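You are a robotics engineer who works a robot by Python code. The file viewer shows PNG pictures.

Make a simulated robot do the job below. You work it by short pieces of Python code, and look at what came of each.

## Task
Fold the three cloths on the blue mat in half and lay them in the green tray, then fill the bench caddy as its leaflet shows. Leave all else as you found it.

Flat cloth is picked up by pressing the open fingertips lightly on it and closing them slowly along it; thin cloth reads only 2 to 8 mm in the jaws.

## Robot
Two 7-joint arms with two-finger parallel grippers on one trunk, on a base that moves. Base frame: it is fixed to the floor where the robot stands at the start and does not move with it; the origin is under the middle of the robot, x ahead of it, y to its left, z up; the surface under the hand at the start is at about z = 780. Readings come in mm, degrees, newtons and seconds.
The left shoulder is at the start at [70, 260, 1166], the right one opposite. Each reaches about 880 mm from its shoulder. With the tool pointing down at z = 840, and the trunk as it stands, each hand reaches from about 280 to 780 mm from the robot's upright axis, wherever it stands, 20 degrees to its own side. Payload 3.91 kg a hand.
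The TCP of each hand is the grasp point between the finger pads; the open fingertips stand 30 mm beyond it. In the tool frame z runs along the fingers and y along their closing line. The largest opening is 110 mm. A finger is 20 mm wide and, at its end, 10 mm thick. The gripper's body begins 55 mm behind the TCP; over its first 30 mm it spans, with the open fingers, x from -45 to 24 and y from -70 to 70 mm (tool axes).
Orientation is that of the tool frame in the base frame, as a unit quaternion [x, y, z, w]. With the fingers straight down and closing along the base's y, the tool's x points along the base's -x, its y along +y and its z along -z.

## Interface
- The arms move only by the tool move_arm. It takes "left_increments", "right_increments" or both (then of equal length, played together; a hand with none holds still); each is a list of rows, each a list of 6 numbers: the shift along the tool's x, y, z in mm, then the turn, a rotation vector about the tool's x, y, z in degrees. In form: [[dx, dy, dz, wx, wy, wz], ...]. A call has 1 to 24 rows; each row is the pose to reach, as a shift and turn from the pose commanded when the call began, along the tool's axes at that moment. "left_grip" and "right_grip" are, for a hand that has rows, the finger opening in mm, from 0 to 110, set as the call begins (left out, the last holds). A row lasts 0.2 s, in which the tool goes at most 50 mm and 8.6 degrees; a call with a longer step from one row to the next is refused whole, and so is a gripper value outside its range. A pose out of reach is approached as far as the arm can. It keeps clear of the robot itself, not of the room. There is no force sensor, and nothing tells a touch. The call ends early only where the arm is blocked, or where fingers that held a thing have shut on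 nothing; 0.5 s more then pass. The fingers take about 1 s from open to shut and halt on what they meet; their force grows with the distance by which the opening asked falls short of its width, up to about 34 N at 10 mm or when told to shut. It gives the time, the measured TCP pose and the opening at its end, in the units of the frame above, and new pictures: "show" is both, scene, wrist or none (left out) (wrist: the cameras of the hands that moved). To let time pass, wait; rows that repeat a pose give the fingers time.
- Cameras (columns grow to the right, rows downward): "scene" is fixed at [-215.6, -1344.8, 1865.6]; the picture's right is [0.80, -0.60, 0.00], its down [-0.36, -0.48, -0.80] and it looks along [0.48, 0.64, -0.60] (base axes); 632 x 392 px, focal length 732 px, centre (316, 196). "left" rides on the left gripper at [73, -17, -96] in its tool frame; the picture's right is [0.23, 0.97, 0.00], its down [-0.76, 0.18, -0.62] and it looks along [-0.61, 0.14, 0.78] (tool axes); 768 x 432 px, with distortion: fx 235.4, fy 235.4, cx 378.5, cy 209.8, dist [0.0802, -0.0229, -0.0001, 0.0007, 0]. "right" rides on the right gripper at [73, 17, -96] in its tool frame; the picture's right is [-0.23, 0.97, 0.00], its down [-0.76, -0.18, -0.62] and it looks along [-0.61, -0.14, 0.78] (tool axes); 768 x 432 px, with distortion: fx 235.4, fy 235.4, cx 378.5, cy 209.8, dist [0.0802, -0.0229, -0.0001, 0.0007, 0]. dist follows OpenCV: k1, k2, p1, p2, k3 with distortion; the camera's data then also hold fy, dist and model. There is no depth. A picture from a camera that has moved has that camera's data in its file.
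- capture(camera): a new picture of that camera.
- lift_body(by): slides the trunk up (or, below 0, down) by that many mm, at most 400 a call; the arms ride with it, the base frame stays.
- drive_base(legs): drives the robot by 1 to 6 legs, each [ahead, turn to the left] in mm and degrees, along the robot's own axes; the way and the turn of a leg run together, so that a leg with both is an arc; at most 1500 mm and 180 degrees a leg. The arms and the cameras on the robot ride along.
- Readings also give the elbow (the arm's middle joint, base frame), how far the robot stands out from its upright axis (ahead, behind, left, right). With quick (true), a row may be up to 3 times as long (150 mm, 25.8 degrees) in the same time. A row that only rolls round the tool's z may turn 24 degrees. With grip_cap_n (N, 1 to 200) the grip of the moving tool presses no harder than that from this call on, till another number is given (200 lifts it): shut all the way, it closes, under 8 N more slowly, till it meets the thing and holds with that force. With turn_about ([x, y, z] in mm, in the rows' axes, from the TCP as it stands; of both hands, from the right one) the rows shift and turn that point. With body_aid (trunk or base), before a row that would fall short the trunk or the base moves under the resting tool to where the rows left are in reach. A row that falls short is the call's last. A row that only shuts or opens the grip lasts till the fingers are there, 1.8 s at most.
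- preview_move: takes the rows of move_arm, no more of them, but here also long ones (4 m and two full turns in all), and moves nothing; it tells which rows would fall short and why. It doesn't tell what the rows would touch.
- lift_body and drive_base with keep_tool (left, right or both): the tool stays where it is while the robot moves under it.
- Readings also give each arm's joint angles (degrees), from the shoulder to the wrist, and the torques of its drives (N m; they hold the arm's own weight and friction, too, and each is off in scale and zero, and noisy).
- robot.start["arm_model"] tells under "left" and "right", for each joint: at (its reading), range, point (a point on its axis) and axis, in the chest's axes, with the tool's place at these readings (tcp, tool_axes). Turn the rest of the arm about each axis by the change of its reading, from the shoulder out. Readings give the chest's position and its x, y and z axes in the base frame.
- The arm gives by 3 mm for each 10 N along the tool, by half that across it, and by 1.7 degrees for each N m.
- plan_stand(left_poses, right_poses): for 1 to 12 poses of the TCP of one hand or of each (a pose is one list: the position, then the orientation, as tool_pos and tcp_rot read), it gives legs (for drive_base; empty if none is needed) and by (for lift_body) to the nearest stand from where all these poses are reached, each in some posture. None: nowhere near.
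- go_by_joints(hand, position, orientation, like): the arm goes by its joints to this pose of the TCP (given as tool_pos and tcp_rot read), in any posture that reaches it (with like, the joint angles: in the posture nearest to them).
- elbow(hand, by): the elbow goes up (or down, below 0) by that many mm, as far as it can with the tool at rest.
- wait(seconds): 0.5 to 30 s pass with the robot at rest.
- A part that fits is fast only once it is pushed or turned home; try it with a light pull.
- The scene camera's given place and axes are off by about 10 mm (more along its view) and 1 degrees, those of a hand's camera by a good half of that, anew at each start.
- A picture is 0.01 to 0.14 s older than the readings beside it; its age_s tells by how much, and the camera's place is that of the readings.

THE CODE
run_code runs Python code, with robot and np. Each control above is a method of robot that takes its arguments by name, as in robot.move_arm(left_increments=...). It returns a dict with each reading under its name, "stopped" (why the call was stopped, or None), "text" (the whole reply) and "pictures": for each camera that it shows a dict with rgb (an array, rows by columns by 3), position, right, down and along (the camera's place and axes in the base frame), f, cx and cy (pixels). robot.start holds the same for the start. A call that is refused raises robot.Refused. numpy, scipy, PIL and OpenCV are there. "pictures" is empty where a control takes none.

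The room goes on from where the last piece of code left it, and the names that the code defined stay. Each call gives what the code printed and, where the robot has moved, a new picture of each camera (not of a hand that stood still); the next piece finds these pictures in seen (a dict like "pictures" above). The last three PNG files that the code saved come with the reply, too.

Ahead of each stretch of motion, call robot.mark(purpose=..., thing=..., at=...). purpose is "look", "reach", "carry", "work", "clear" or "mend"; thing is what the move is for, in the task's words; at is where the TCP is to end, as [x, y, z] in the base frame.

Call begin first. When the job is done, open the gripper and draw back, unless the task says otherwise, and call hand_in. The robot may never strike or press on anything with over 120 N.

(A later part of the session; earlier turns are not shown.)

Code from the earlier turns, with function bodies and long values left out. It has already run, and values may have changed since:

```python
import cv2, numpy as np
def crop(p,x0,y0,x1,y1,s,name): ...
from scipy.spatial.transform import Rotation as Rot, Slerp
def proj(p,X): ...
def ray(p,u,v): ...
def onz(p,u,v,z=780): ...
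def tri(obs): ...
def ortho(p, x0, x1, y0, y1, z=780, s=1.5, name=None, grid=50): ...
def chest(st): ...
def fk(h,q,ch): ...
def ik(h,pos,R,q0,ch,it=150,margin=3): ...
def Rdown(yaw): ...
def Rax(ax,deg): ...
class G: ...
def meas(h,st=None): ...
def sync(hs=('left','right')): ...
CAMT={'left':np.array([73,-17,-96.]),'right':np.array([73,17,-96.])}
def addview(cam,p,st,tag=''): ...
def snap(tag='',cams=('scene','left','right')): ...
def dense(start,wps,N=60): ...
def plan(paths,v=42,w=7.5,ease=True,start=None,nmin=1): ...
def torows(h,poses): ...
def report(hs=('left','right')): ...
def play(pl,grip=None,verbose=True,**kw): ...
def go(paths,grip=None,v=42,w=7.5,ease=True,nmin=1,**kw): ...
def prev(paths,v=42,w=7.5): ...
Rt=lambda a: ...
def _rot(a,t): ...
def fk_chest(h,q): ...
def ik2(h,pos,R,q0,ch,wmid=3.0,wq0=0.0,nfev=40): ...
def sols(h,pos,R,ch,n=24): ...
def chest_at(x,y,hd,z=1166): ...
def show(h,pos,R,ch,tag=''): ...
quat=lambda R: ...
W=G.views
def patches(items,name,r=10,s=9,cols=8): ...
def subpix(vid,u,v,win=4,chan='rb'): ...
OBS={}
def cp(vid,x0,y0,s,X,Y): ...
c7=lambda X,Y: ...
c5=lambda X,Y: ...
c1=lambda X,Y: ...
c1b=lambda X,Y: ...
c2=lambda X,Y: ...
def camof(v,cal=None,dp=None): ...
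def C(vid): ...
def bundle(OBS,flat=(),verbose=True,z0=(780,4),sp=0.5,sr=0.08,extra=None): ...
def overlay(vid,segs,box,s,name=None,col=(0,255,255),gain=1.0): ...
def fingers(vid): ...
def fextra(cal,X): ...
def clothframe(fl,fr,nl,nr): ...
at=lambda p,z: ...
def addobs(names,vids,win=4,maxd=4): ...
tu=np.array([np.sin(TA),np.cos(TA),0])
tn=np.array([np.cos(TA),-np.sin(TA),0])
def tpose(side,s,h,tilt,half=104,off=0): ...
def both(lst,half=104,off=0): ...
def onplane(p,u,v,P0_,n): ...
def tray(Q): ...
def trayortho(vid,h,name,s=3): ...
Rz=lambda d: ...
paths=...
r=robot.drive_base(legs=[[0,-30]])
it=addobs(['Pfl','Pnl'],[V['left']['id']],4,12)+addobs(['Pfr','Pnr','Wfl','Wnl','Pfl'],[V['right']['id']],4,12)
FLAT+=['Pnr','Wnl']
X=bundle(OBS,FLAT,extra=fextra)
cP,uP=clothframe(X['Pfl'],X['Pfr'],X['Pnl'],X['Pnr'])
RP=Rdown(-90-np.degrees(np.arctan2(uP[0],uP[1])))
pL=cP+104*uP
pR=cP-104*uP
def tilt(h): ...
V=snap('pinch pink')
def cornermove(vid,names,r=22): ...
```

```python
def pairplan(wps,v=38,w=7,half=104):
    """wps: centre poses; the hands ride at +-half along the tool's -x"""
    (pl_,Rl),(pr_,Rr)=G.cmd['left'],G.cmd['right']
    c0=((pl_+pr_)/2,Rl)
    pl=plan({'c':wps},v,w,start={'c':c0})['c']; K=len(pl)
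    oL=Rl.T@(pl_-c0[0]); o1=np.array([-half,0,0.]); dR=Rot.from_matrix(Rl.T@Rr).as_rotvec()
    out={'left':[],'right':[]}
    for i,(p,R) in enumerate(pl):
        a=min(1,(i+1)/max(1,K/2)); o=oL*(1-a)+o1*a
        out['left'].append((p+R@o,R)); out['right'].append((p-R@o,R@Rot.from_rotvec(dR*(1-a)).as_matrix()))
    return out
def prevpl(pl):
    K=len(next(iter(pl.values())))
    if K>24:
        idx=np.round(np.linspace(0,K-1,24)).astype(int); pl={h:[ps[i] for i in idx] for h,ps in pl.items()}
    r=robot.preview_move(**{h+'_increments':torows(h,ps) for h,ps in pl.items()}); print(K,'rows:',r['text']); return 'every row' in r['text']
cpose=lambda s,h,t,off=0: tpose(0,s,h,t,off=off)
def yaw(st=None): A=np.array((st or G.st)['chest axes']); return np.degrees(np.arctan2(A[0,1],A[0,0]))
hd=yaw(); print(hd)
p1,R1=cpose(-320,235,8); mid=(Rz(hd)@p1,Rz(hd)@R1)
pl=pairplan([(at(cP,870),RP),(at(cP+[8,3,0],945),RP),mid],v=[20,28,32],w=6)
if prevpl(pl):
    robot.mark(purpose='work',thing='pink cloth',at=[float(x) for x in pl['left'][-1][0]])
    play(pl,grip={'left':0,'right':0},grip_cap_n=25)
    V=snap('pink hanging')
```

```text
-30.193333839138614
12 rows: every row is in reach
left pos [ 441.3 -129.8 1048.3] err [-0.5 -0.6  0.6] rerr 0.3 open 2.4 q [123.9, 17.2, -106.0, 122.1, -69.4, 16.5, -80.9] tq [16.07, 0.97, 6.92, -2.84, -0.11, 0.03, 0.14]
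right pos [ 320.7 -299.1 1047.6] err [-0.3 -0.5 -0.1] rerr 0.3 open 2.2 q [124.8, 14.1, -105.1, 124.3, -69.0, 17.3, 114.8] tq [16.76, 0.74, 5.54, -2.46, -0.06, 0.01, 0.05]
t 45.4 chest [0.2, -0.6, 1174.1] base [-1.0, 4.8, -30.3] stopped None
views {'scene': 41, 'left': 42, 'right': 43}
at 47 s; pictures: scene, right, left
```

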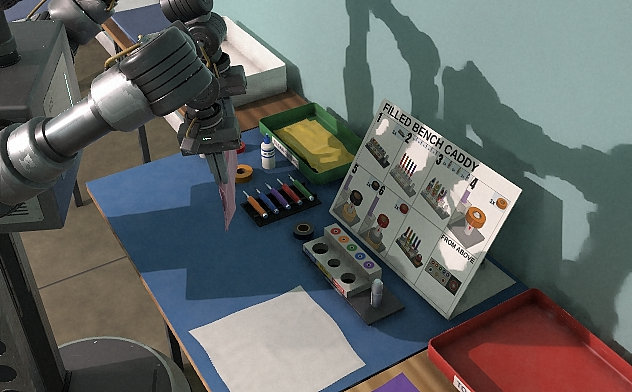

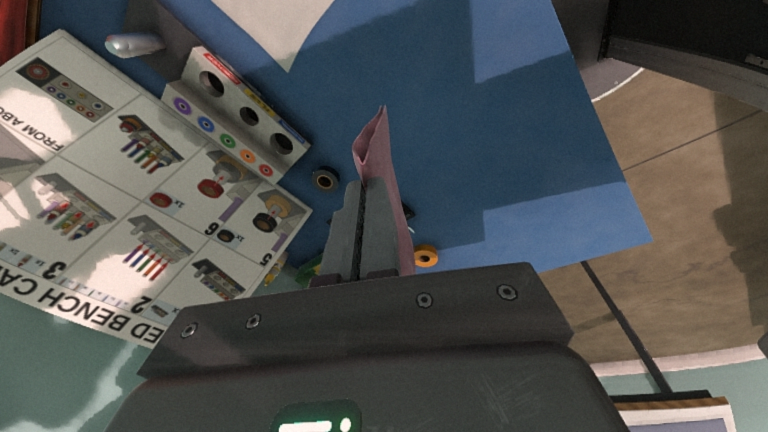

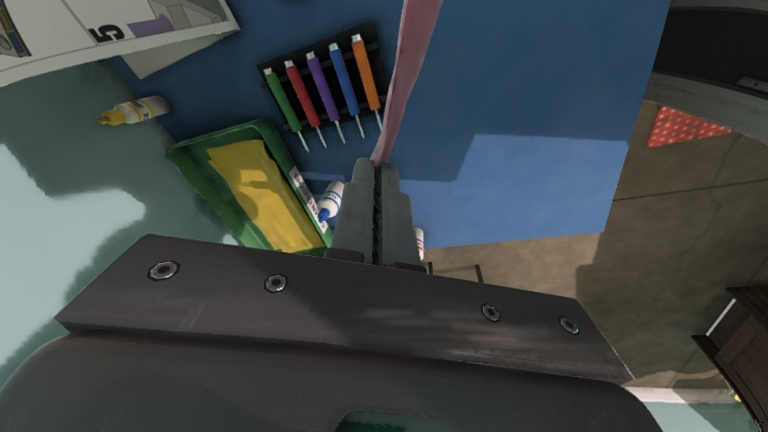

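```python
def drive(legs,**kw):
    c0=np.array(G.st['chest position']); y0=yaw(); old=dict(G.cmd)
    r=robot.drive_base(legs=legs,**kw); G.st=r
    Rb=Rz(yaw()-y0); c1=np.array(r['chest position'])
    for h in old:
        p,R=old[h]; new=(c1+Rb@(p-c0),Rb@R); m=meas(h)
        G.cmd[h]=((new[0]+m[0])/2,new[1]) if np.linalg.norm(new[0]-m[0])<4 else m
    report(); return r
robot.mark(purpose='carry',thing='pink cloth',at=[float(x) for x in tpose(1,-58,13,20)[0]])
drive([[0,30]])
pl=pairplan([cpose(*a) for a in [(-130,243,26),(10,203,37),(56,148,38)]],v=[38,32,18])
if prevpl(pl):
    play(pl); V=snap('pink over tray')
    trayortho(V['right']['id'],28,'a.png'); trayortho(V['left']['id'],28,'b.png')
```

```text
left pos [ 448.1  103.1 1047.5] err [-0.  -0.4 -0.1] rerr 0.3 open 2.4 q [123.8, 17.1, -106.0, 122.0, -69.4, 16.5, -80.4] tq [16.08, -0.33, 5.97, -2.64, -0.29, -0.19, 0.14]
right pos [ 425.9 -103.7 1047.7] err [-0.2 -0.4 -0. ] rerr 0.4 open 2.2 q [124.9, 14.0, -105.0, 124.5, -69.2, 17.0, 115.6] tq [17.54, 0.79, 5.56, -3.59, -0.23, 0.19, -0.01]
t 48.8 chest [0.4, -1.0, 1174.1] base [-0.6, 0.4, -1.0] stopped None
15 rows: every row is in reach
left pos [807.9  77.7 954.3] err [ 0.9  0.6 -0.3] rerr 0.2 open 2.4 q [99.1, -2.4, -126.3, 44.0, -43.7, 3.0, -126.7] tq [24.48, 1.36, 3.14, -4.51, 0.13, -0.93, 0.18]
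right pos [ 788.2 -131.8  955.6] err [ 0.4 -1.8  1. ] rerr 0.1 open 2.2 q [99.8, 1.9, -120.7, 51.6, -51.1, -6.1, 59.5] tq [26.41, 2.11, 3.77, -4.05, 0.15, -0.73, 0.04]
t 53.2 chest [0.7, -0.3, 1174.6] base [-0.6, 0.4, -1.0] stopped None
views {'scene': 44, 'left': 45, 'right': 46}
at 54 s; pictures: scene, right, left, a.png, b.png
```

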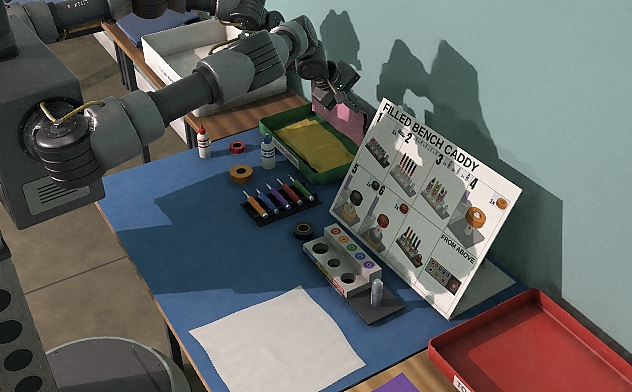

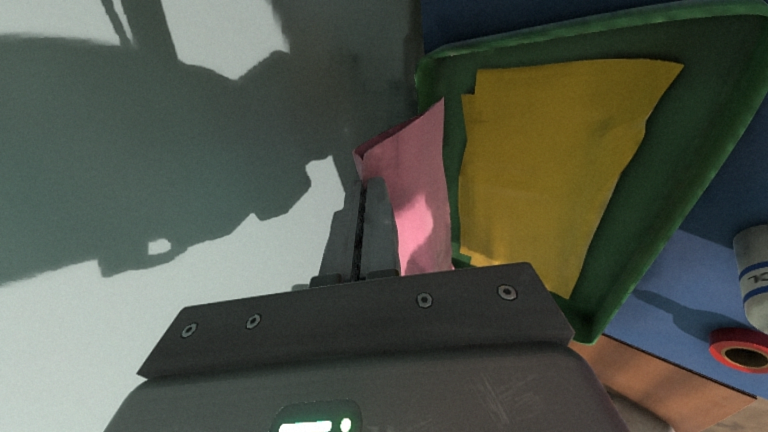

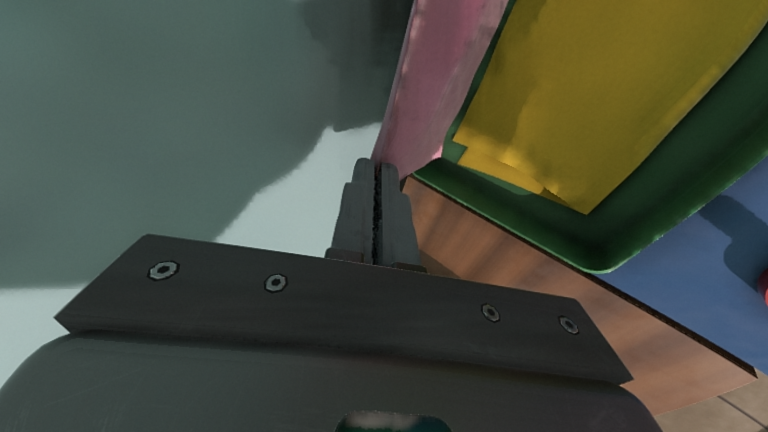

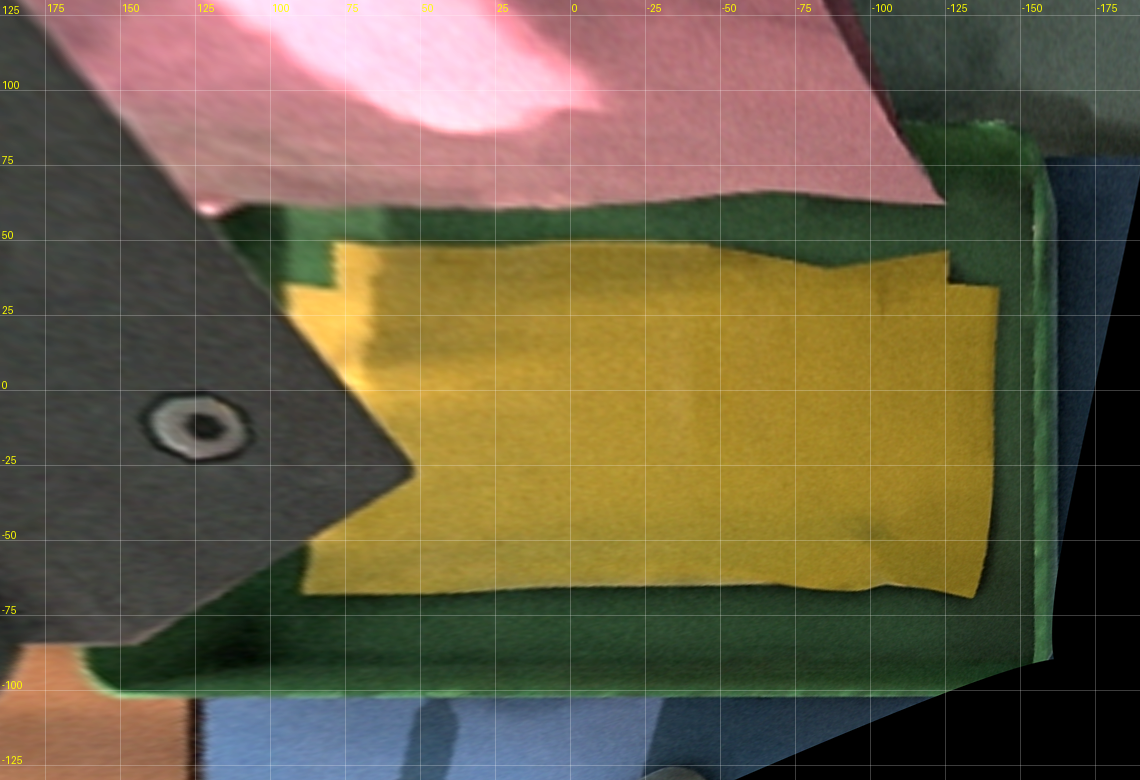

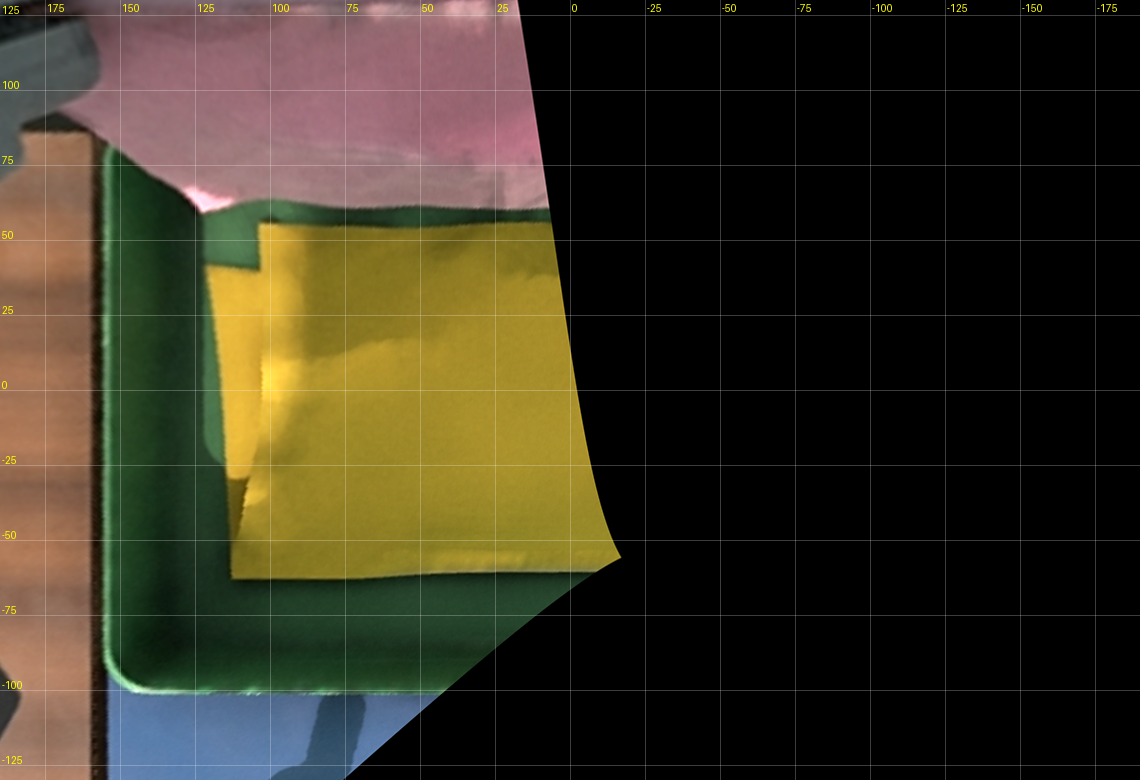

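```python
pl=pairplan([cpose(*a) for a in [(60,122,38),(37,112,36),(3,86,31),(-33,47,25),(-57,12,20)]],v=[14,12,14,16,14])
play(pl); V=snap('pink laid')
trayortho(V['right']['id'],4,'a.png'); trayortho(V['left']['id'],4,'b.png')
```

```text
left pos [702.4  87.9 823.1] err [-0.2  1.1 -0.1] rerr 0.2 open 2.4 q [91.0, 2.6, -120.9, 57.3, -52.2, 0.8, -124.3] tq [23.66, 0.21, 4.98, -2.65, -0.15, -0.57, 0.2]
right pos [ 683.4 -121.1  823.9] err [-0.  -0.8  0.7] rerr 0.4 open 2.2 q [91.6, 4.6, -119.4, 63.2, -56.1, -4.5, 67.0] tq [25.01, 0.92, 4.85, -2.71, -0.16, -0.25, -0.05]
t 57.7 chest [0.4, -0.3, 1172.2] base [-0.6, 0.4, -1.0] stopped None
views {'scene': 47, 'left': 48, 'right': 49}
at 58 s; pictures: scene, right, left, a.png, b.png
```

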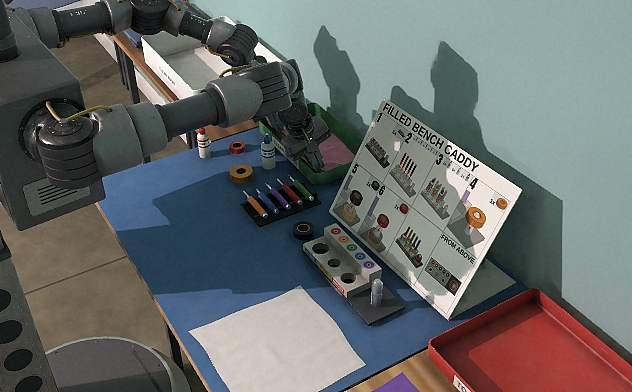

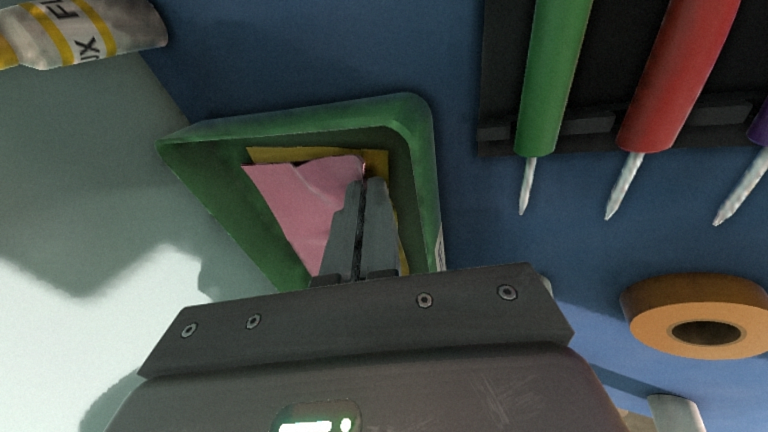

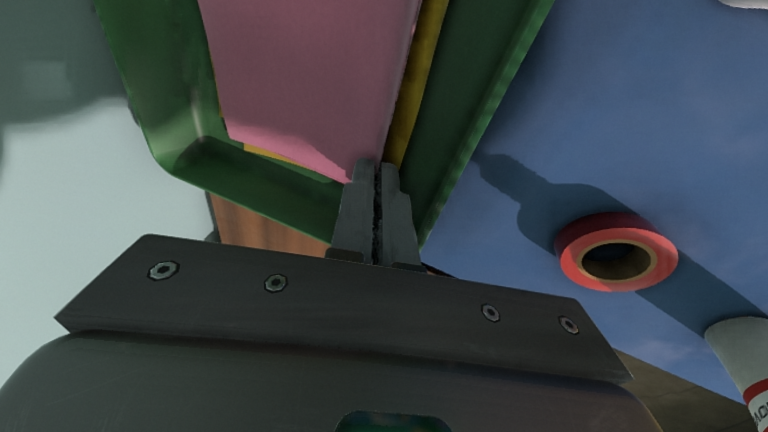

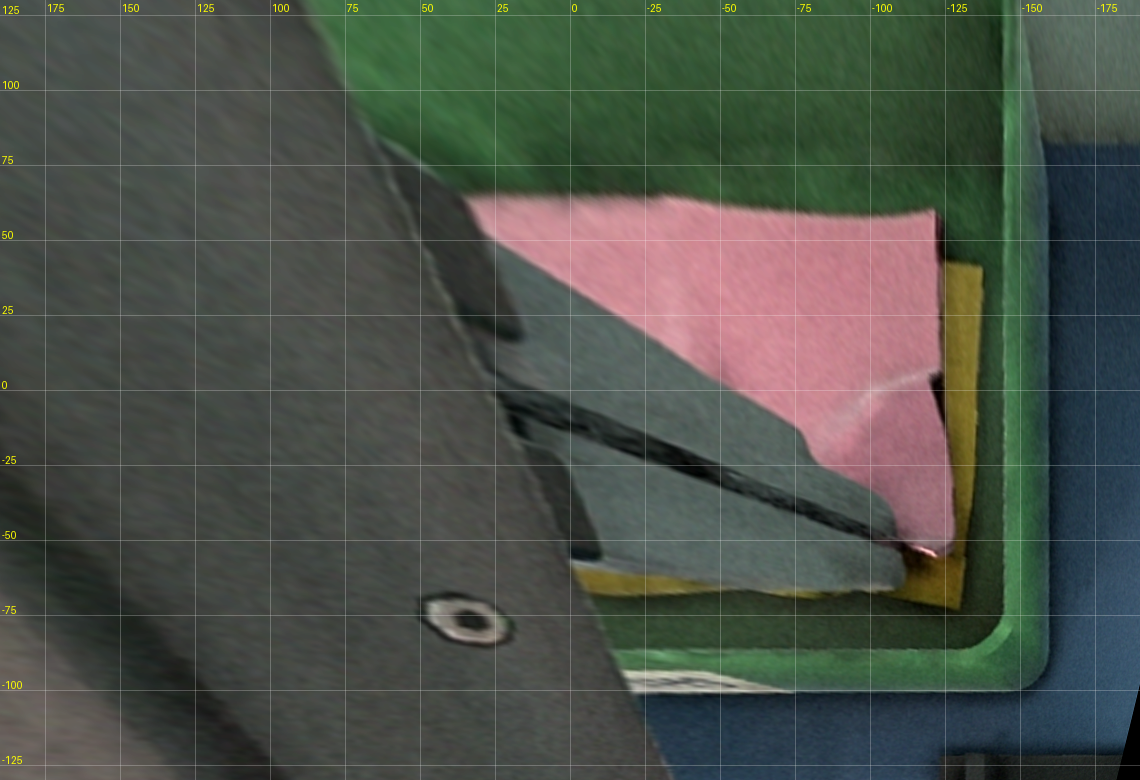

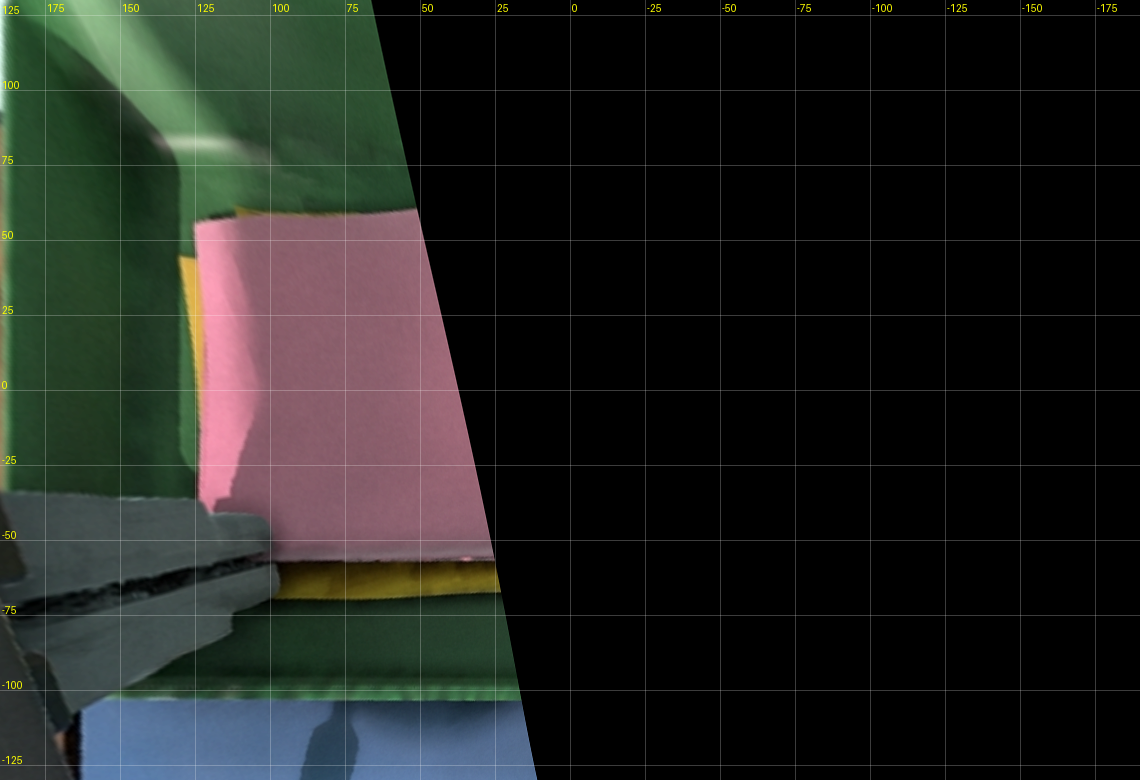

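```python
robot.mark(purpose='clear',thing='pink cloth',at=[float(x) for x in tpose(1,-100,150,15)[0]])
play({h:[G.cmd[h]] for h in ('left','right')},grip={'left':20,'right':20},verbose=False)
pl=pairplan([cpose(-62,48,20),cpose(-100,150,15)],v=[18,36]); play(pl,verbose=False)
V=snap('pink released')
trayortho(V['right']['id'],4,'a.png'); trayortho(V['left']['id'],4,'b.png')
c_=chest_at(34,-61,-61,1172)
cW=np.array([276,-541,780.]); uW=np.array([np.sin(np.radians(5.8)),np.cos(np.radians(5.8)),0])
show('left',at(cW+104*uW,810),Rdown(-95.8),c_); show('right',at(cW-104*uW,810),Rdown(-95.8),c_); show('right',at(cW-104*uW,950),Rdown(-95.8),c_)
```

```text
views {'scene': 50, 'left': 51, 'right': 52}
 left [ 286.5 -437.5  810. ] 1
      21 [  93.7    2.2 -116.7  100.3  -63.3   -1.   -27.8] [ 468.2 -333.8 1182.4]
 right [ 265.5 -644.5  810. ] 2
      18 [  89.9   -1.5 -118.6   54.3  -66.    16.1    4. ] [  55.9 -560.3 1156.4]
      4 [  41.8  -12.   -14.2   68.     2.2 -111.1 -128.7] [  45.8 -440.5  917.3]
 right [ 265.5 -644.5  950. ] 1
      18 [ 107.9   -0.5 -123.4   65.1  -66.3   30.    11.4] [  43.  -553.2 1272.2]
at 61 s; pictures: scene, right, left, a.png, b.png
```

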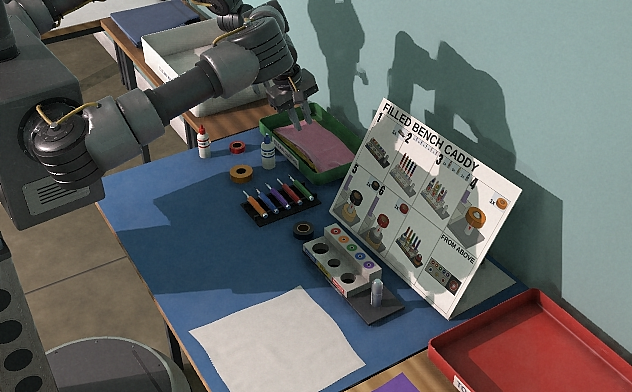

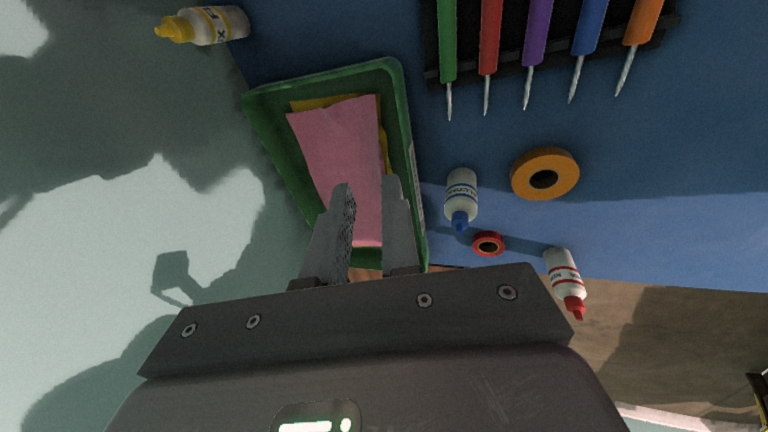

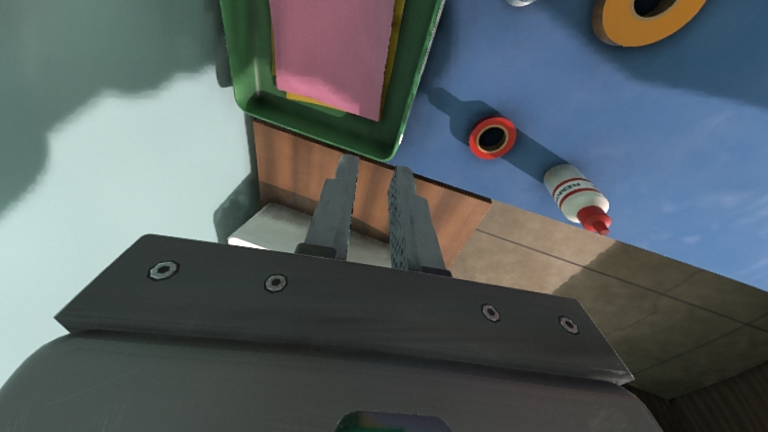

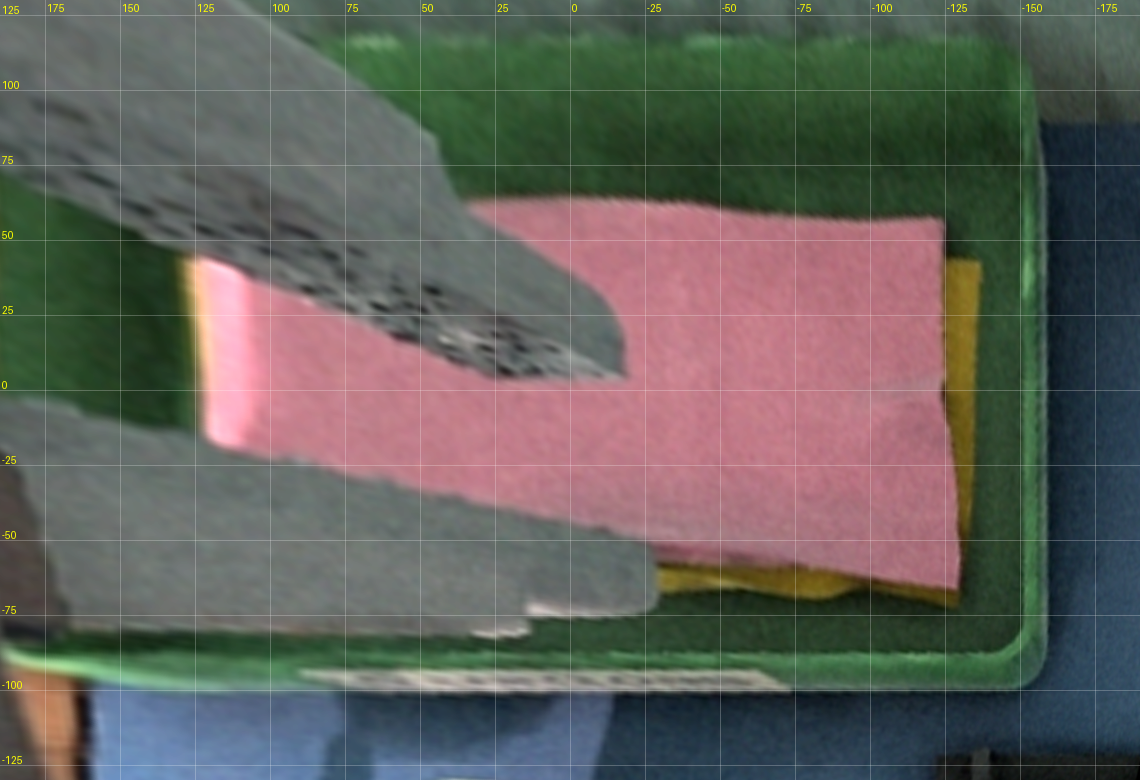

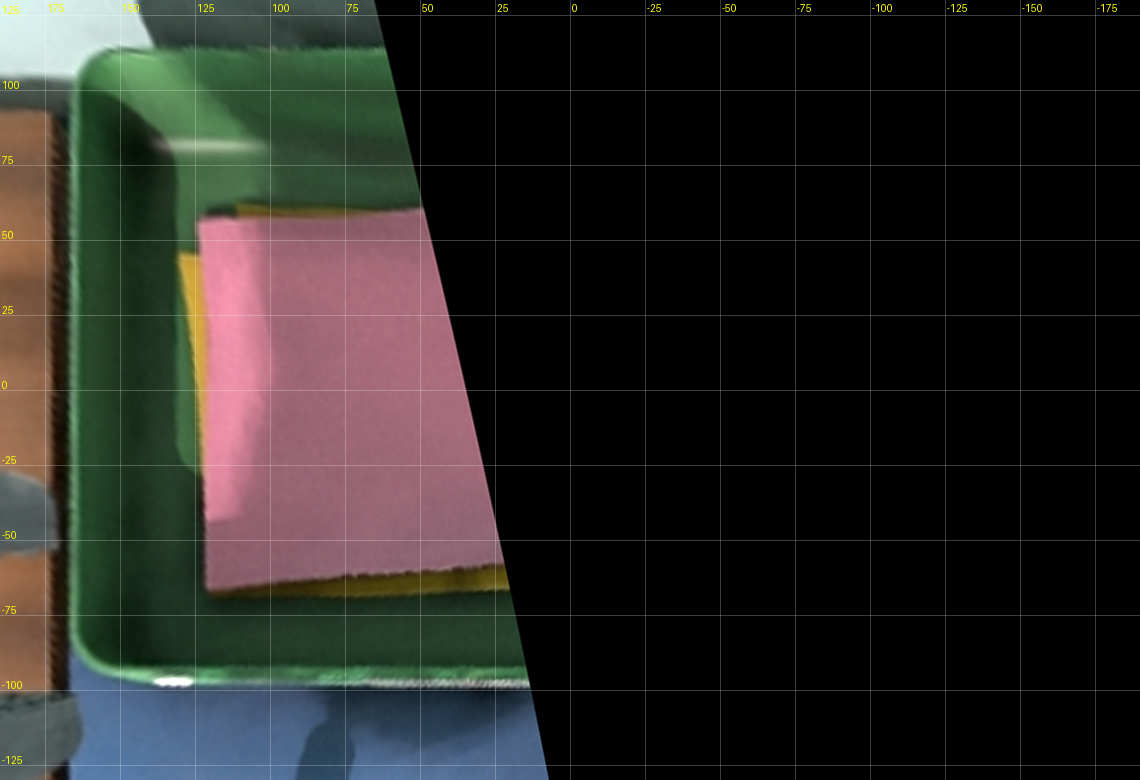

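```python
robot.mark(purpose='reach',thing='white cloth',at=[float(x) for x in at(cW+104*uW,810)])
pl=pairplan([(np.array([545,-35,960.]),Rax(tu,-6)@Rdown(-78)),(np.array([450,-50,935.]),Rdown(-48))],v=38,w=7)
print(pl['left'][-1][0],pl['right'][-1][0])
if prevpl(pl):
    play(pl,grip={'left':34,'right':34},verbose=False)
    drive([[0,-60],[70,0]])
    V=snap('near white')
```

```text
[380.4  27.3 935. ] [ 519.6 -127.3  935. ]
9 rows: every row is in reach
left pos [ 250.3 -374.1  936. ] err [ 0.5 -0.4  0.5] rerr 0.3 open 34.3 q [108.1, 2.8, -105.8, 121.5, -67.9, 7.8, -19.3] tq [16.51, 0.67, 6.41, -0.79, -0.09, -0.17, 0.18]
right pos [ 186.8 -572.2  937. ] err [ 0.2 -0.3  1. ] rerr 0.5 open 34.2 q [109.3, 14.0, -116.2, 100.1, -65.8, 14.6, 42.4] tq [21.25, -0.04, 6.3, -1.99, 0.03, 0.06, 0.12]
t 67.6 chest [33.7, -59.4, 1173.6] base [31.1, -62.5, -60.2] stopped None
views {'scene': 53, 'left': 54, 'right': 55}
at 68 s; pictures: scene, right, left
```

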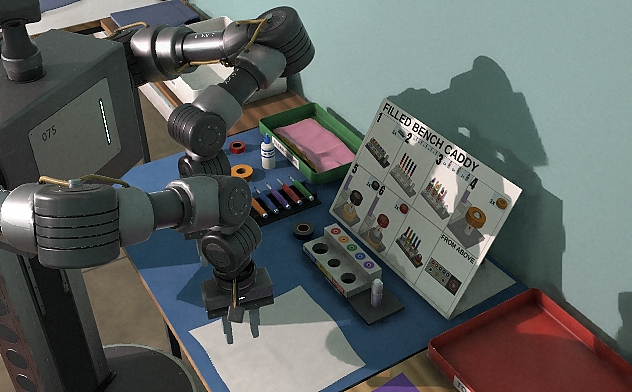

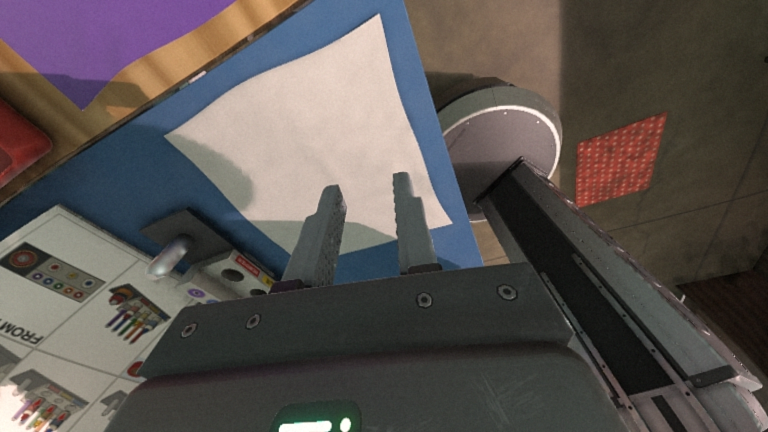

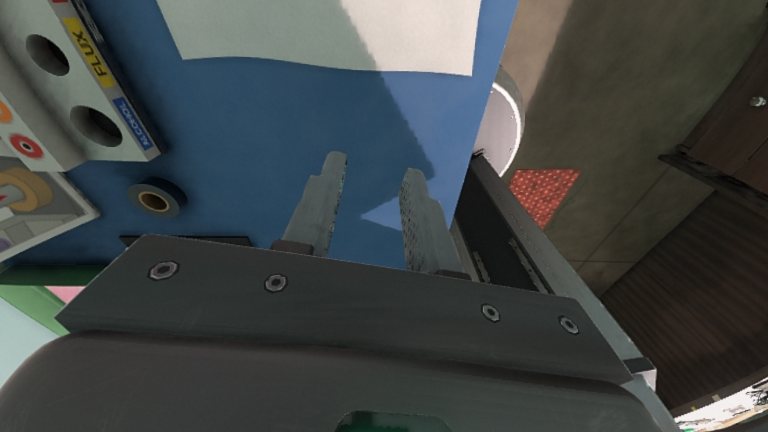

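```python
it=addobs(['Wfl','Wnl'],[54],4,8)+addobs(['Wfr','Wnl'],[55],4,8)+[('Wnr',55,*subpix(55,380,13,4))]
patches(it,'a.png')
OBS['Wnr']=[]; FLAT.append('Wnr')
for k,*o in it: OBS[k].append(tuple(o))
X=bundle(OBS,FLAT,extra=fextra)
cW,uW=clothframe(X['Wfl'],X['Wfr'],X['Wnl'],X['Wnr'])
RW=Rdown(-90-np.degrees(np.arctan2(uW[0],uW[1])))
pL=cW+104*uW; pR=cW-104*uW
pl=pairplan([(at(cW,845),RW),(at(cW,817),RW),(at(cW,808.5),RW)],v=[34,16,5])
ok=prevpl(pl)
```

```text
Wfl 54 shift 0.0 0.0
Wnl 54 shift -0.0 -0.0
Wfr 55 shift 1.9 2.8
Wnl 55 shift 2.0 2.2
scene [6.01, 3.49, -4.18, -0.24, -0.66, 0.32] sd [4.56, 3.83, 3.78, 0.13, 0.16, 0.13]
left [-0.97, 5.15, 1.4, -0.07, -0.1, -0.22] sd [0.76, 0.61, 0.71, 0.18, 0.16, 0.11]
right [9.84, 9.62, -3.94, 0.03, -0.02, -0.61] sd [0.63, 0.45, 0.64, 0.16, 0.1, 0.09]
z 780.6291003455026 0.892448315753916
view 1 17 rms 0.44 []
view 6 2 rms 0.19 []
view 7 15 rms 0.38 []
view 5 24 rms 0.59 [('tb', np.float64(2.1))]
view 9 2 rms 0.16 []
view 10 4 rms 0.10 []
view 2 15 rms 0.26 []
view 33 2 rms 0.26 []
view 34 4 rms 0.19 []
view 54 2 rms 0.13 []
view 55 3 rms 0.54 []
view 20 2 rms 0.27 []
centre [ 275.7 -538.7  780.6] width 248.22316911411198 depth 253.17176439778882 angle 5.818595955338014 6.53068622444371
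9 rows: every row is in reach
at 68 s; pictures: scene, a.png
```

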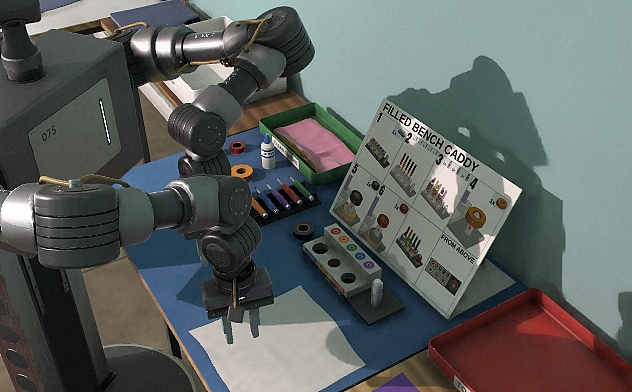

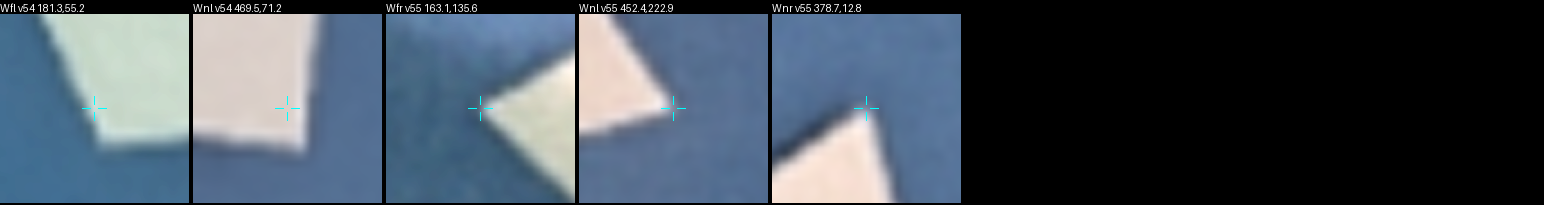

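```python
for k in list(OBS): OBS[k]=[o for o in OBS[k] if o[0] not in (54,55)]
del OBS['Wnr']; FLAT.remove('Wnr'); G.dp.pop(54); G.dp.pop(55)
X=bundle(OBS,FLAT,extra=fextra,verbose=False); print(G.cal,G.z)
cur={'Wfl':(54,182,60),'Wnl':(54,471,76),'Wfr':(55,163,135.6),'Wnl2':(55,452.4,222.9),'Wnr':(55,378.7,12.8)}
Q={k:onz(C(v[0]),*subpix(*v),G.z) for k,v in cur.items()}
for k in Q: print(k,Q[k],Q[k]-X[k[:3]] if k[:3] in X else '')
cW,uW=clothframe(Q['Wfl'],Q['Wfr'],(Q['Wnl']+Q['Wnl2'])/2,Q['Wnr'])
RW=Rdown(-90-np.degrees(np.arctan2(uW[0],uW[1])))
pL=cW+104*uW; pR=cW-104*uW
pl=pairplan([(at(cW,845),RW),(at(cW,817),RW),(at(cW,808.5),RW)],v=[34,16,5])
if prevpl(pl):
    play(pl); print('tilt %.2f %.2f'%tilt('left'),'%.2f %.2f'%tilt('right'))
    V=snap('press white')
```

```text
{'scene': array([ 7.2,  4.5, -6.2, -0.2, -0.7,  0.3]), 'left': array([-1. ,  5.1,  1.5, -0.1, -0.1, -0.3]), 'right': array([10.3,  9.6, -3.8, -0.1,  0. , -0.7])} 780.1762498050723
Wfl [ 415.  -426.7  780.2] [0.7 2.9 0.3]
Wnl [ 160.7 -397.8  780.2] [-2.2  3.6  0.3]
Wfr [ 391.  -674.8  780.2] [ 1.4  2.7 -0. ]
Wnl2 [ 162.  -396.3  780.2] [-1.   5.1  0.3]
Wnr [ 137.3 -646.4  780.2] 
centre [ 276.1 -536.2  780.2] width 249.90497560901096 depth 255.35880679790745 angle 5.511657311616468 6.528251423952247
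9 rows: every row is in reach
left pos [ 288.  -434.6  811.6] err [ 1.9 -1.9  3.1] rerr 0.2 open 34.2 q [93.1, 2.1, -116.0, 100.3, -63.9, -1.5, -27.9] tq [15.43, -0.33, 5.68, 1.18, 0.07, 0.19, 0.19]
right pos [ 267.8 -642.   811.1] err [ 1.6 -2.2  2.6] rerr 0.6 open 34.2 q [92.8, -1.4, -126.1, 59.4, -58.8, 19.6, 11.0] tq [22.17, -0.17, 2.84, -2.74, -0.2, 0.06, 0.05]
t 69.7 chest [34.6, -60.7, 1174.4] base [31.1, -62.5, -60.2] stopped None
tilt -0.01 0.16 -0.26 0.39
views {'scene': 56, 'left': 57, 'right': 58}
at 70 s; pictures: scene, right, left
```

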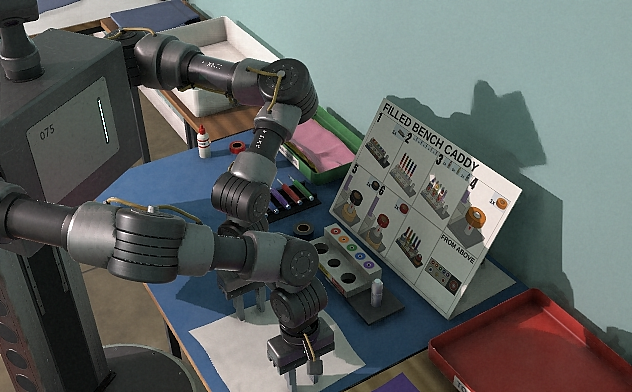

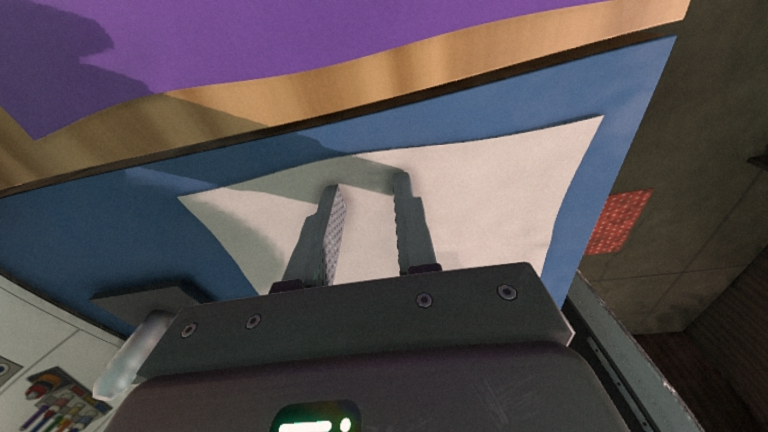

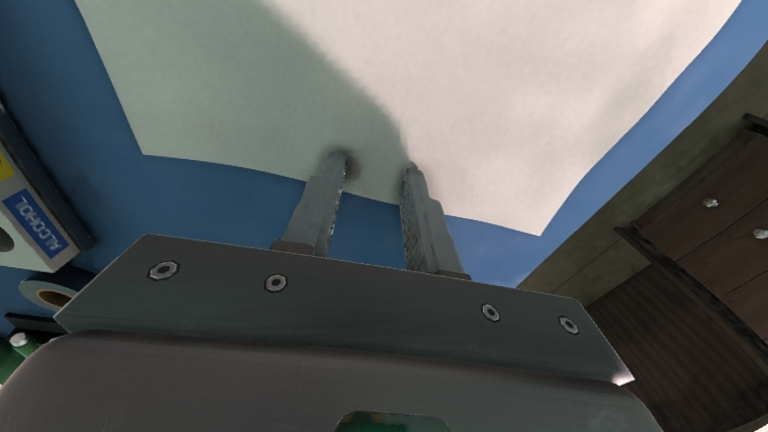

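```python
cur={'Wfl':(58-1,142,154),'Wnl':(57,540,236),'Wfr':(58,178,197),'Wnr':(58,604,114)}
Q={k:onz(C(v[0]),*subpix(*v),G.z) for k,v in cur.items()}
nW=np.array([uW[1],-uW[0],0])
for k in Q: print(k,Q[k],Q[k]-X[k] if k in X else '', 'from pinch %.1f'%((Q[k]-meas('left' if k[2]=='l' else 'right')[0])@nW))
print(W[54]['tool'][0],W[55]['tool'][0], W[54]['raw']['position']-W[54]['tool'][0]-W[54]['tool'][1]@CAMT['left'],W[57]['raw']['position']-W[57]['tool'][0]-W[57]['tool'][1]@CAMT['left'])
r=robot.capture(camera='left'); print(r.keys())
```

```text
Wfl [ 415.5 -429.1  780.2] [1.2 0.5 0.3] from pinch 126.4
Wnl [ 162.9 -400.2  780.2] [-0.   1.2  0.3] from pinch -127.8
Wfr [ 389.3 -676.8  780.2] [-0.4  0.8 -0. ] from pinch 124.3
Wnr [ 138.5 -648.6  780.2]  from pinch -128.0
[ 250.3 -374.1  936. ] [ 186.8 -572.2  937. ] [ 1.5  0.2 -0. ] [ 1.5 -0.1 -0.1]
dict_keys(['stopped', 'text', 'taken', 'pictures'])
at 70 s; pictures: none, as the robot has not moved
```

```python
for h in ('left','right'):
    p,R=G.cmd[h]; m=meas(h)[0]; G.cmd[h]=(np.array([m[0],m[1],p[2]]),R)   # book-keeping only: the base settled 2 mm further
robot.mark(purpose='work',thing='white cloth',at=[float(x) for x in G.cmd['left'][0]])
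play({h:[G.cmd[h]]*11 for h in ('left','right')},grip={'left':0,'right':0},grip_cap_n=7.5)
V=snap('pinch white')
X['Wnr']=Q['Wnr']
cornermove(V['left']['id'],['Wfl','Wnl']); cornermove(V['right']['id'],['Wfr','Wnr'])
```

```text
left pos [ 287.6 -434.9  811.7] err [-0.4 -0.3  3.2] rerr 0.5 open 2.6 q [93.0, 2.2, -115.8, 100.4, -64.0, -1.8, -27.6] tq [14.76, -1.61, 5.78, 1.12, 0.4, 0.3, 0.15]
right pos [ 267.1 -642.   811. ] err [-0.7  0.   2.5] rerr 0.6 open 2.4 q [92.8, -1.5, -126.1, 59.1, -59.1, 20.0, 10.9] tq [22.33, -0.82, 3.95, -2.63, 0.55, -0.09, 0.06]
t 74.7 chest [34.5, -60.6, 1174.1] base [31.0, -62.4, -60.2] stopped None
views {'scene': 59, 'left': 60, 'right': 61}
Wfl [-13.2   3.3   0.3]
Wnl [ 9.2 -0.5  0.3]
Wfr [-10.8   2.9   0. ]
Wnr [11.6 -2.3  0. ]
at 75 s; pictures: scene, right, left
```

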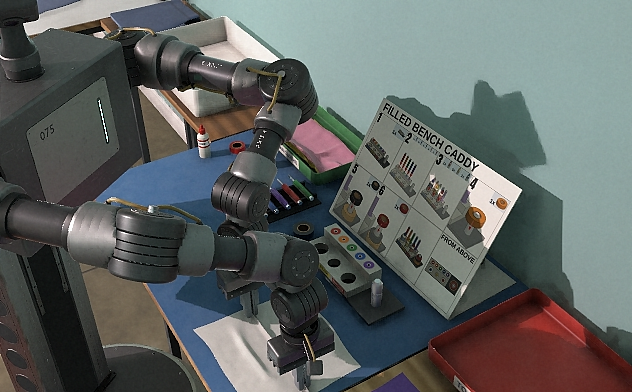

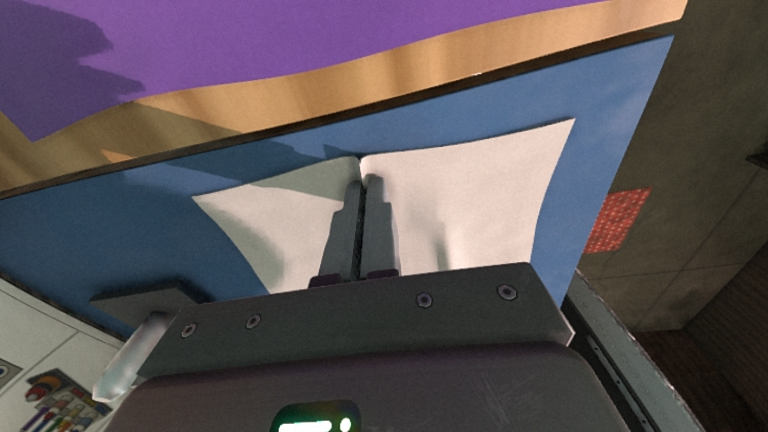

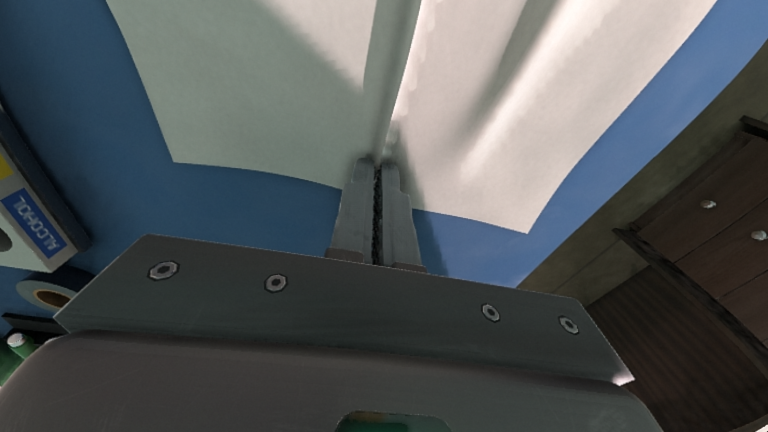

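```python
def toolplane(vid,u,v,x=10):
    p,R=W[vid]['tool']; Q=onplane(C(vid),u,v,p+R[:,0]*x,R[:,0]); return R.T@(Q-p)
for n,(a,b) in {'tip in':(458,115),'tip out':(385,103),'round':(355,135),'step in':(330,220),'step out':(265,228),'mid':(225,345),'base':(118,535)}.items():
    print(n,toolplane(*cp(6,250,130,5,a,b)))
for n,(a,b) in {'tip in':(810,197),'tip out':(880,210),'step in':(925,342),'step out':(975,362),'base':(1105,715)}.items():
    print(n,toolplane(*cp(6,250,130,5,a,b)))
def Rpick(th): return Rax(tn,th)@Rdown(90-5.3)
def Rins(th,yw): return Rz(yw)@Rax(tn,-90)@Rpick(th)
print(Rpick(35)*100, Rins(35,0)*100,Rins(35,45)*100)
qref=np.array([95,5,-117,100,-60,0,60.])
tests=[('remover',[500,115,855],Rdown(180)),('remover2',[500,115,855],Rax([1,0,0],20)@Rdown(180)),('red tape',[575,90,815],Rdown(-135)),('red tape',[575,90,815],Rdown(180)),
 ('pick o',[478,-175,820],Rpick(40)),('pick g',[602,-190,820],Rpick(40)),('ins p 0',[533,-490,900],Rins(40,0)),('ins r 0',[545,-360,900],Rins(40,0)),('ins p 45',[520,-495,900],Rins(40,45)),('ins r 45',[530,-368,900],Rins(40,45)),('ins p 90',[515,-509,900],Rins(40,90)),('ins r 90',[525,-380,900],Rins(40,90))]
for hd in (0,10):
    c_=chest_at(34,-61,hd,1172)
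    for n,p,R in tests:
        o=sols('right',p,R,c_,n=10); print(hd,n,[(round(m),q.round().astype(int).tolist()) for m,q,e in o[:3]])
```

```text
tip in [ 10.  -21.   29.7]
tip out [ 10.  -28.9  28.6]
round [ 10.  -30.6  20. ]
step in [ 10.  -29.7   2.8]
step out [ 10.  -34.7  -0.7]
mid [ 10.  -33.4 -18.3]
base [ 10.  -34.3 -39.6]
tip in [10.  20.5 28.3]
tip out [10.  29.1 28.7]
step in [10.  29.7  2.3]
step out [10.  34.6  0.5]
base [ 10.   34.6 -41.7]
[[  7.6  99.6   5.3]
 [ 81.6  -9.2  57.1]
 [ 57.4  -0.  -81.9]] [[  5.3  99.6  -7.6]
 [ 57.1  -9.2 -81.6]
 [-81.9   0.  -57.4]] [[-36.6  76.9  52.3]
 [ 44.1  63.9 -63. ]
 [-81.9   0.  -57.4]]
0 remover []
0 remover2 [(5, [100, -18, -122, 80, -37, 11, -166]), (2, [78, -13, -85, 71, -73, -11, 170])]
0 red tape []
0 red tape []
0 pick o [(29, [65, 44, -86, 115, -46, -8, -115]), (0, [101, -20, 147, 113, 77, -14, -87])]
0 pick g [(41, [76, 36, -95, 88, -43, 11, -123])]
0 ins p 0 []
0 ins r 0 [(0, [106, -3, -147, 92, -84, 17, -95])]
0 ins p 45 [(5, [17, 46, -26, 128, 0, -110, 77])]
0 ins r 45 [(0, [109, 1, -147, 125, -83, -24, -96])]
0 ins p 90 [(14, [11, 77, -23, 130, -41, -48, 111]), (14, [-50, 116, 2, 130, 7, -48, 114]), (11, [16, 2, 25, 130, 54, -104, -70])]
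0 ins r 90 [(7, [6, 22, -15, 137, 35, -91, -6]), (4, [107, -9, 143, 138, 71, -66, 141]), (0, [96, 46, -120, 138, -75, -66, -172])]
10 remover []
10 remover2 [(11, [101, -6, -122, 92, -37, 4, -161]), (0, [29, -21, -36, 92, 35, -115, 21])]
10 red tape [(7, [89, -16, -116, 53, -69, 14, 127]), (3, [41, -20, -35, 66, 26, -112, -21])]
10 red tape [(6, [85, -15, -106, 49, -76, 6, 166]), (1, [98, -19, -136, 62, -48, 28, -171])]
10 pick o [(20, [56, 57, -78, 124, -45, -12, -114])]
10 pick g [(41, [70, 51, -89, 99, -43, 6, -121]), (4, [99, -4, 143, 94, 76, -6, -74])]
10 ins p 0 [(0, [52, -23, 49, 111, 80, 0, -57])]
10 ins r 0 []
10 ins p 45 [(6, [5, 14, 31, 135, -49, -109, 73]), (6, [41, 75, -79, 135, 44, -109, 80]), (5, [0, 25, 20, 135, -33, -110, 74])]
10 ins r 45 []
10 ins p 90 [(9, [16, 101, -61, 135, 5, -47, 102]), (9, [-34, 60, 36, 135, -56, -46, 106]), (6, [127, 50, 141, 135, 64, -46, 99])]
10 ins r 90 [(1, [-61, 123, 9, 143, 5, -74, 128]), (0, [-3, 13, 6, 144, 32, -93, -15])]
at 75 s; pictures: none, as the robot has not moved
```

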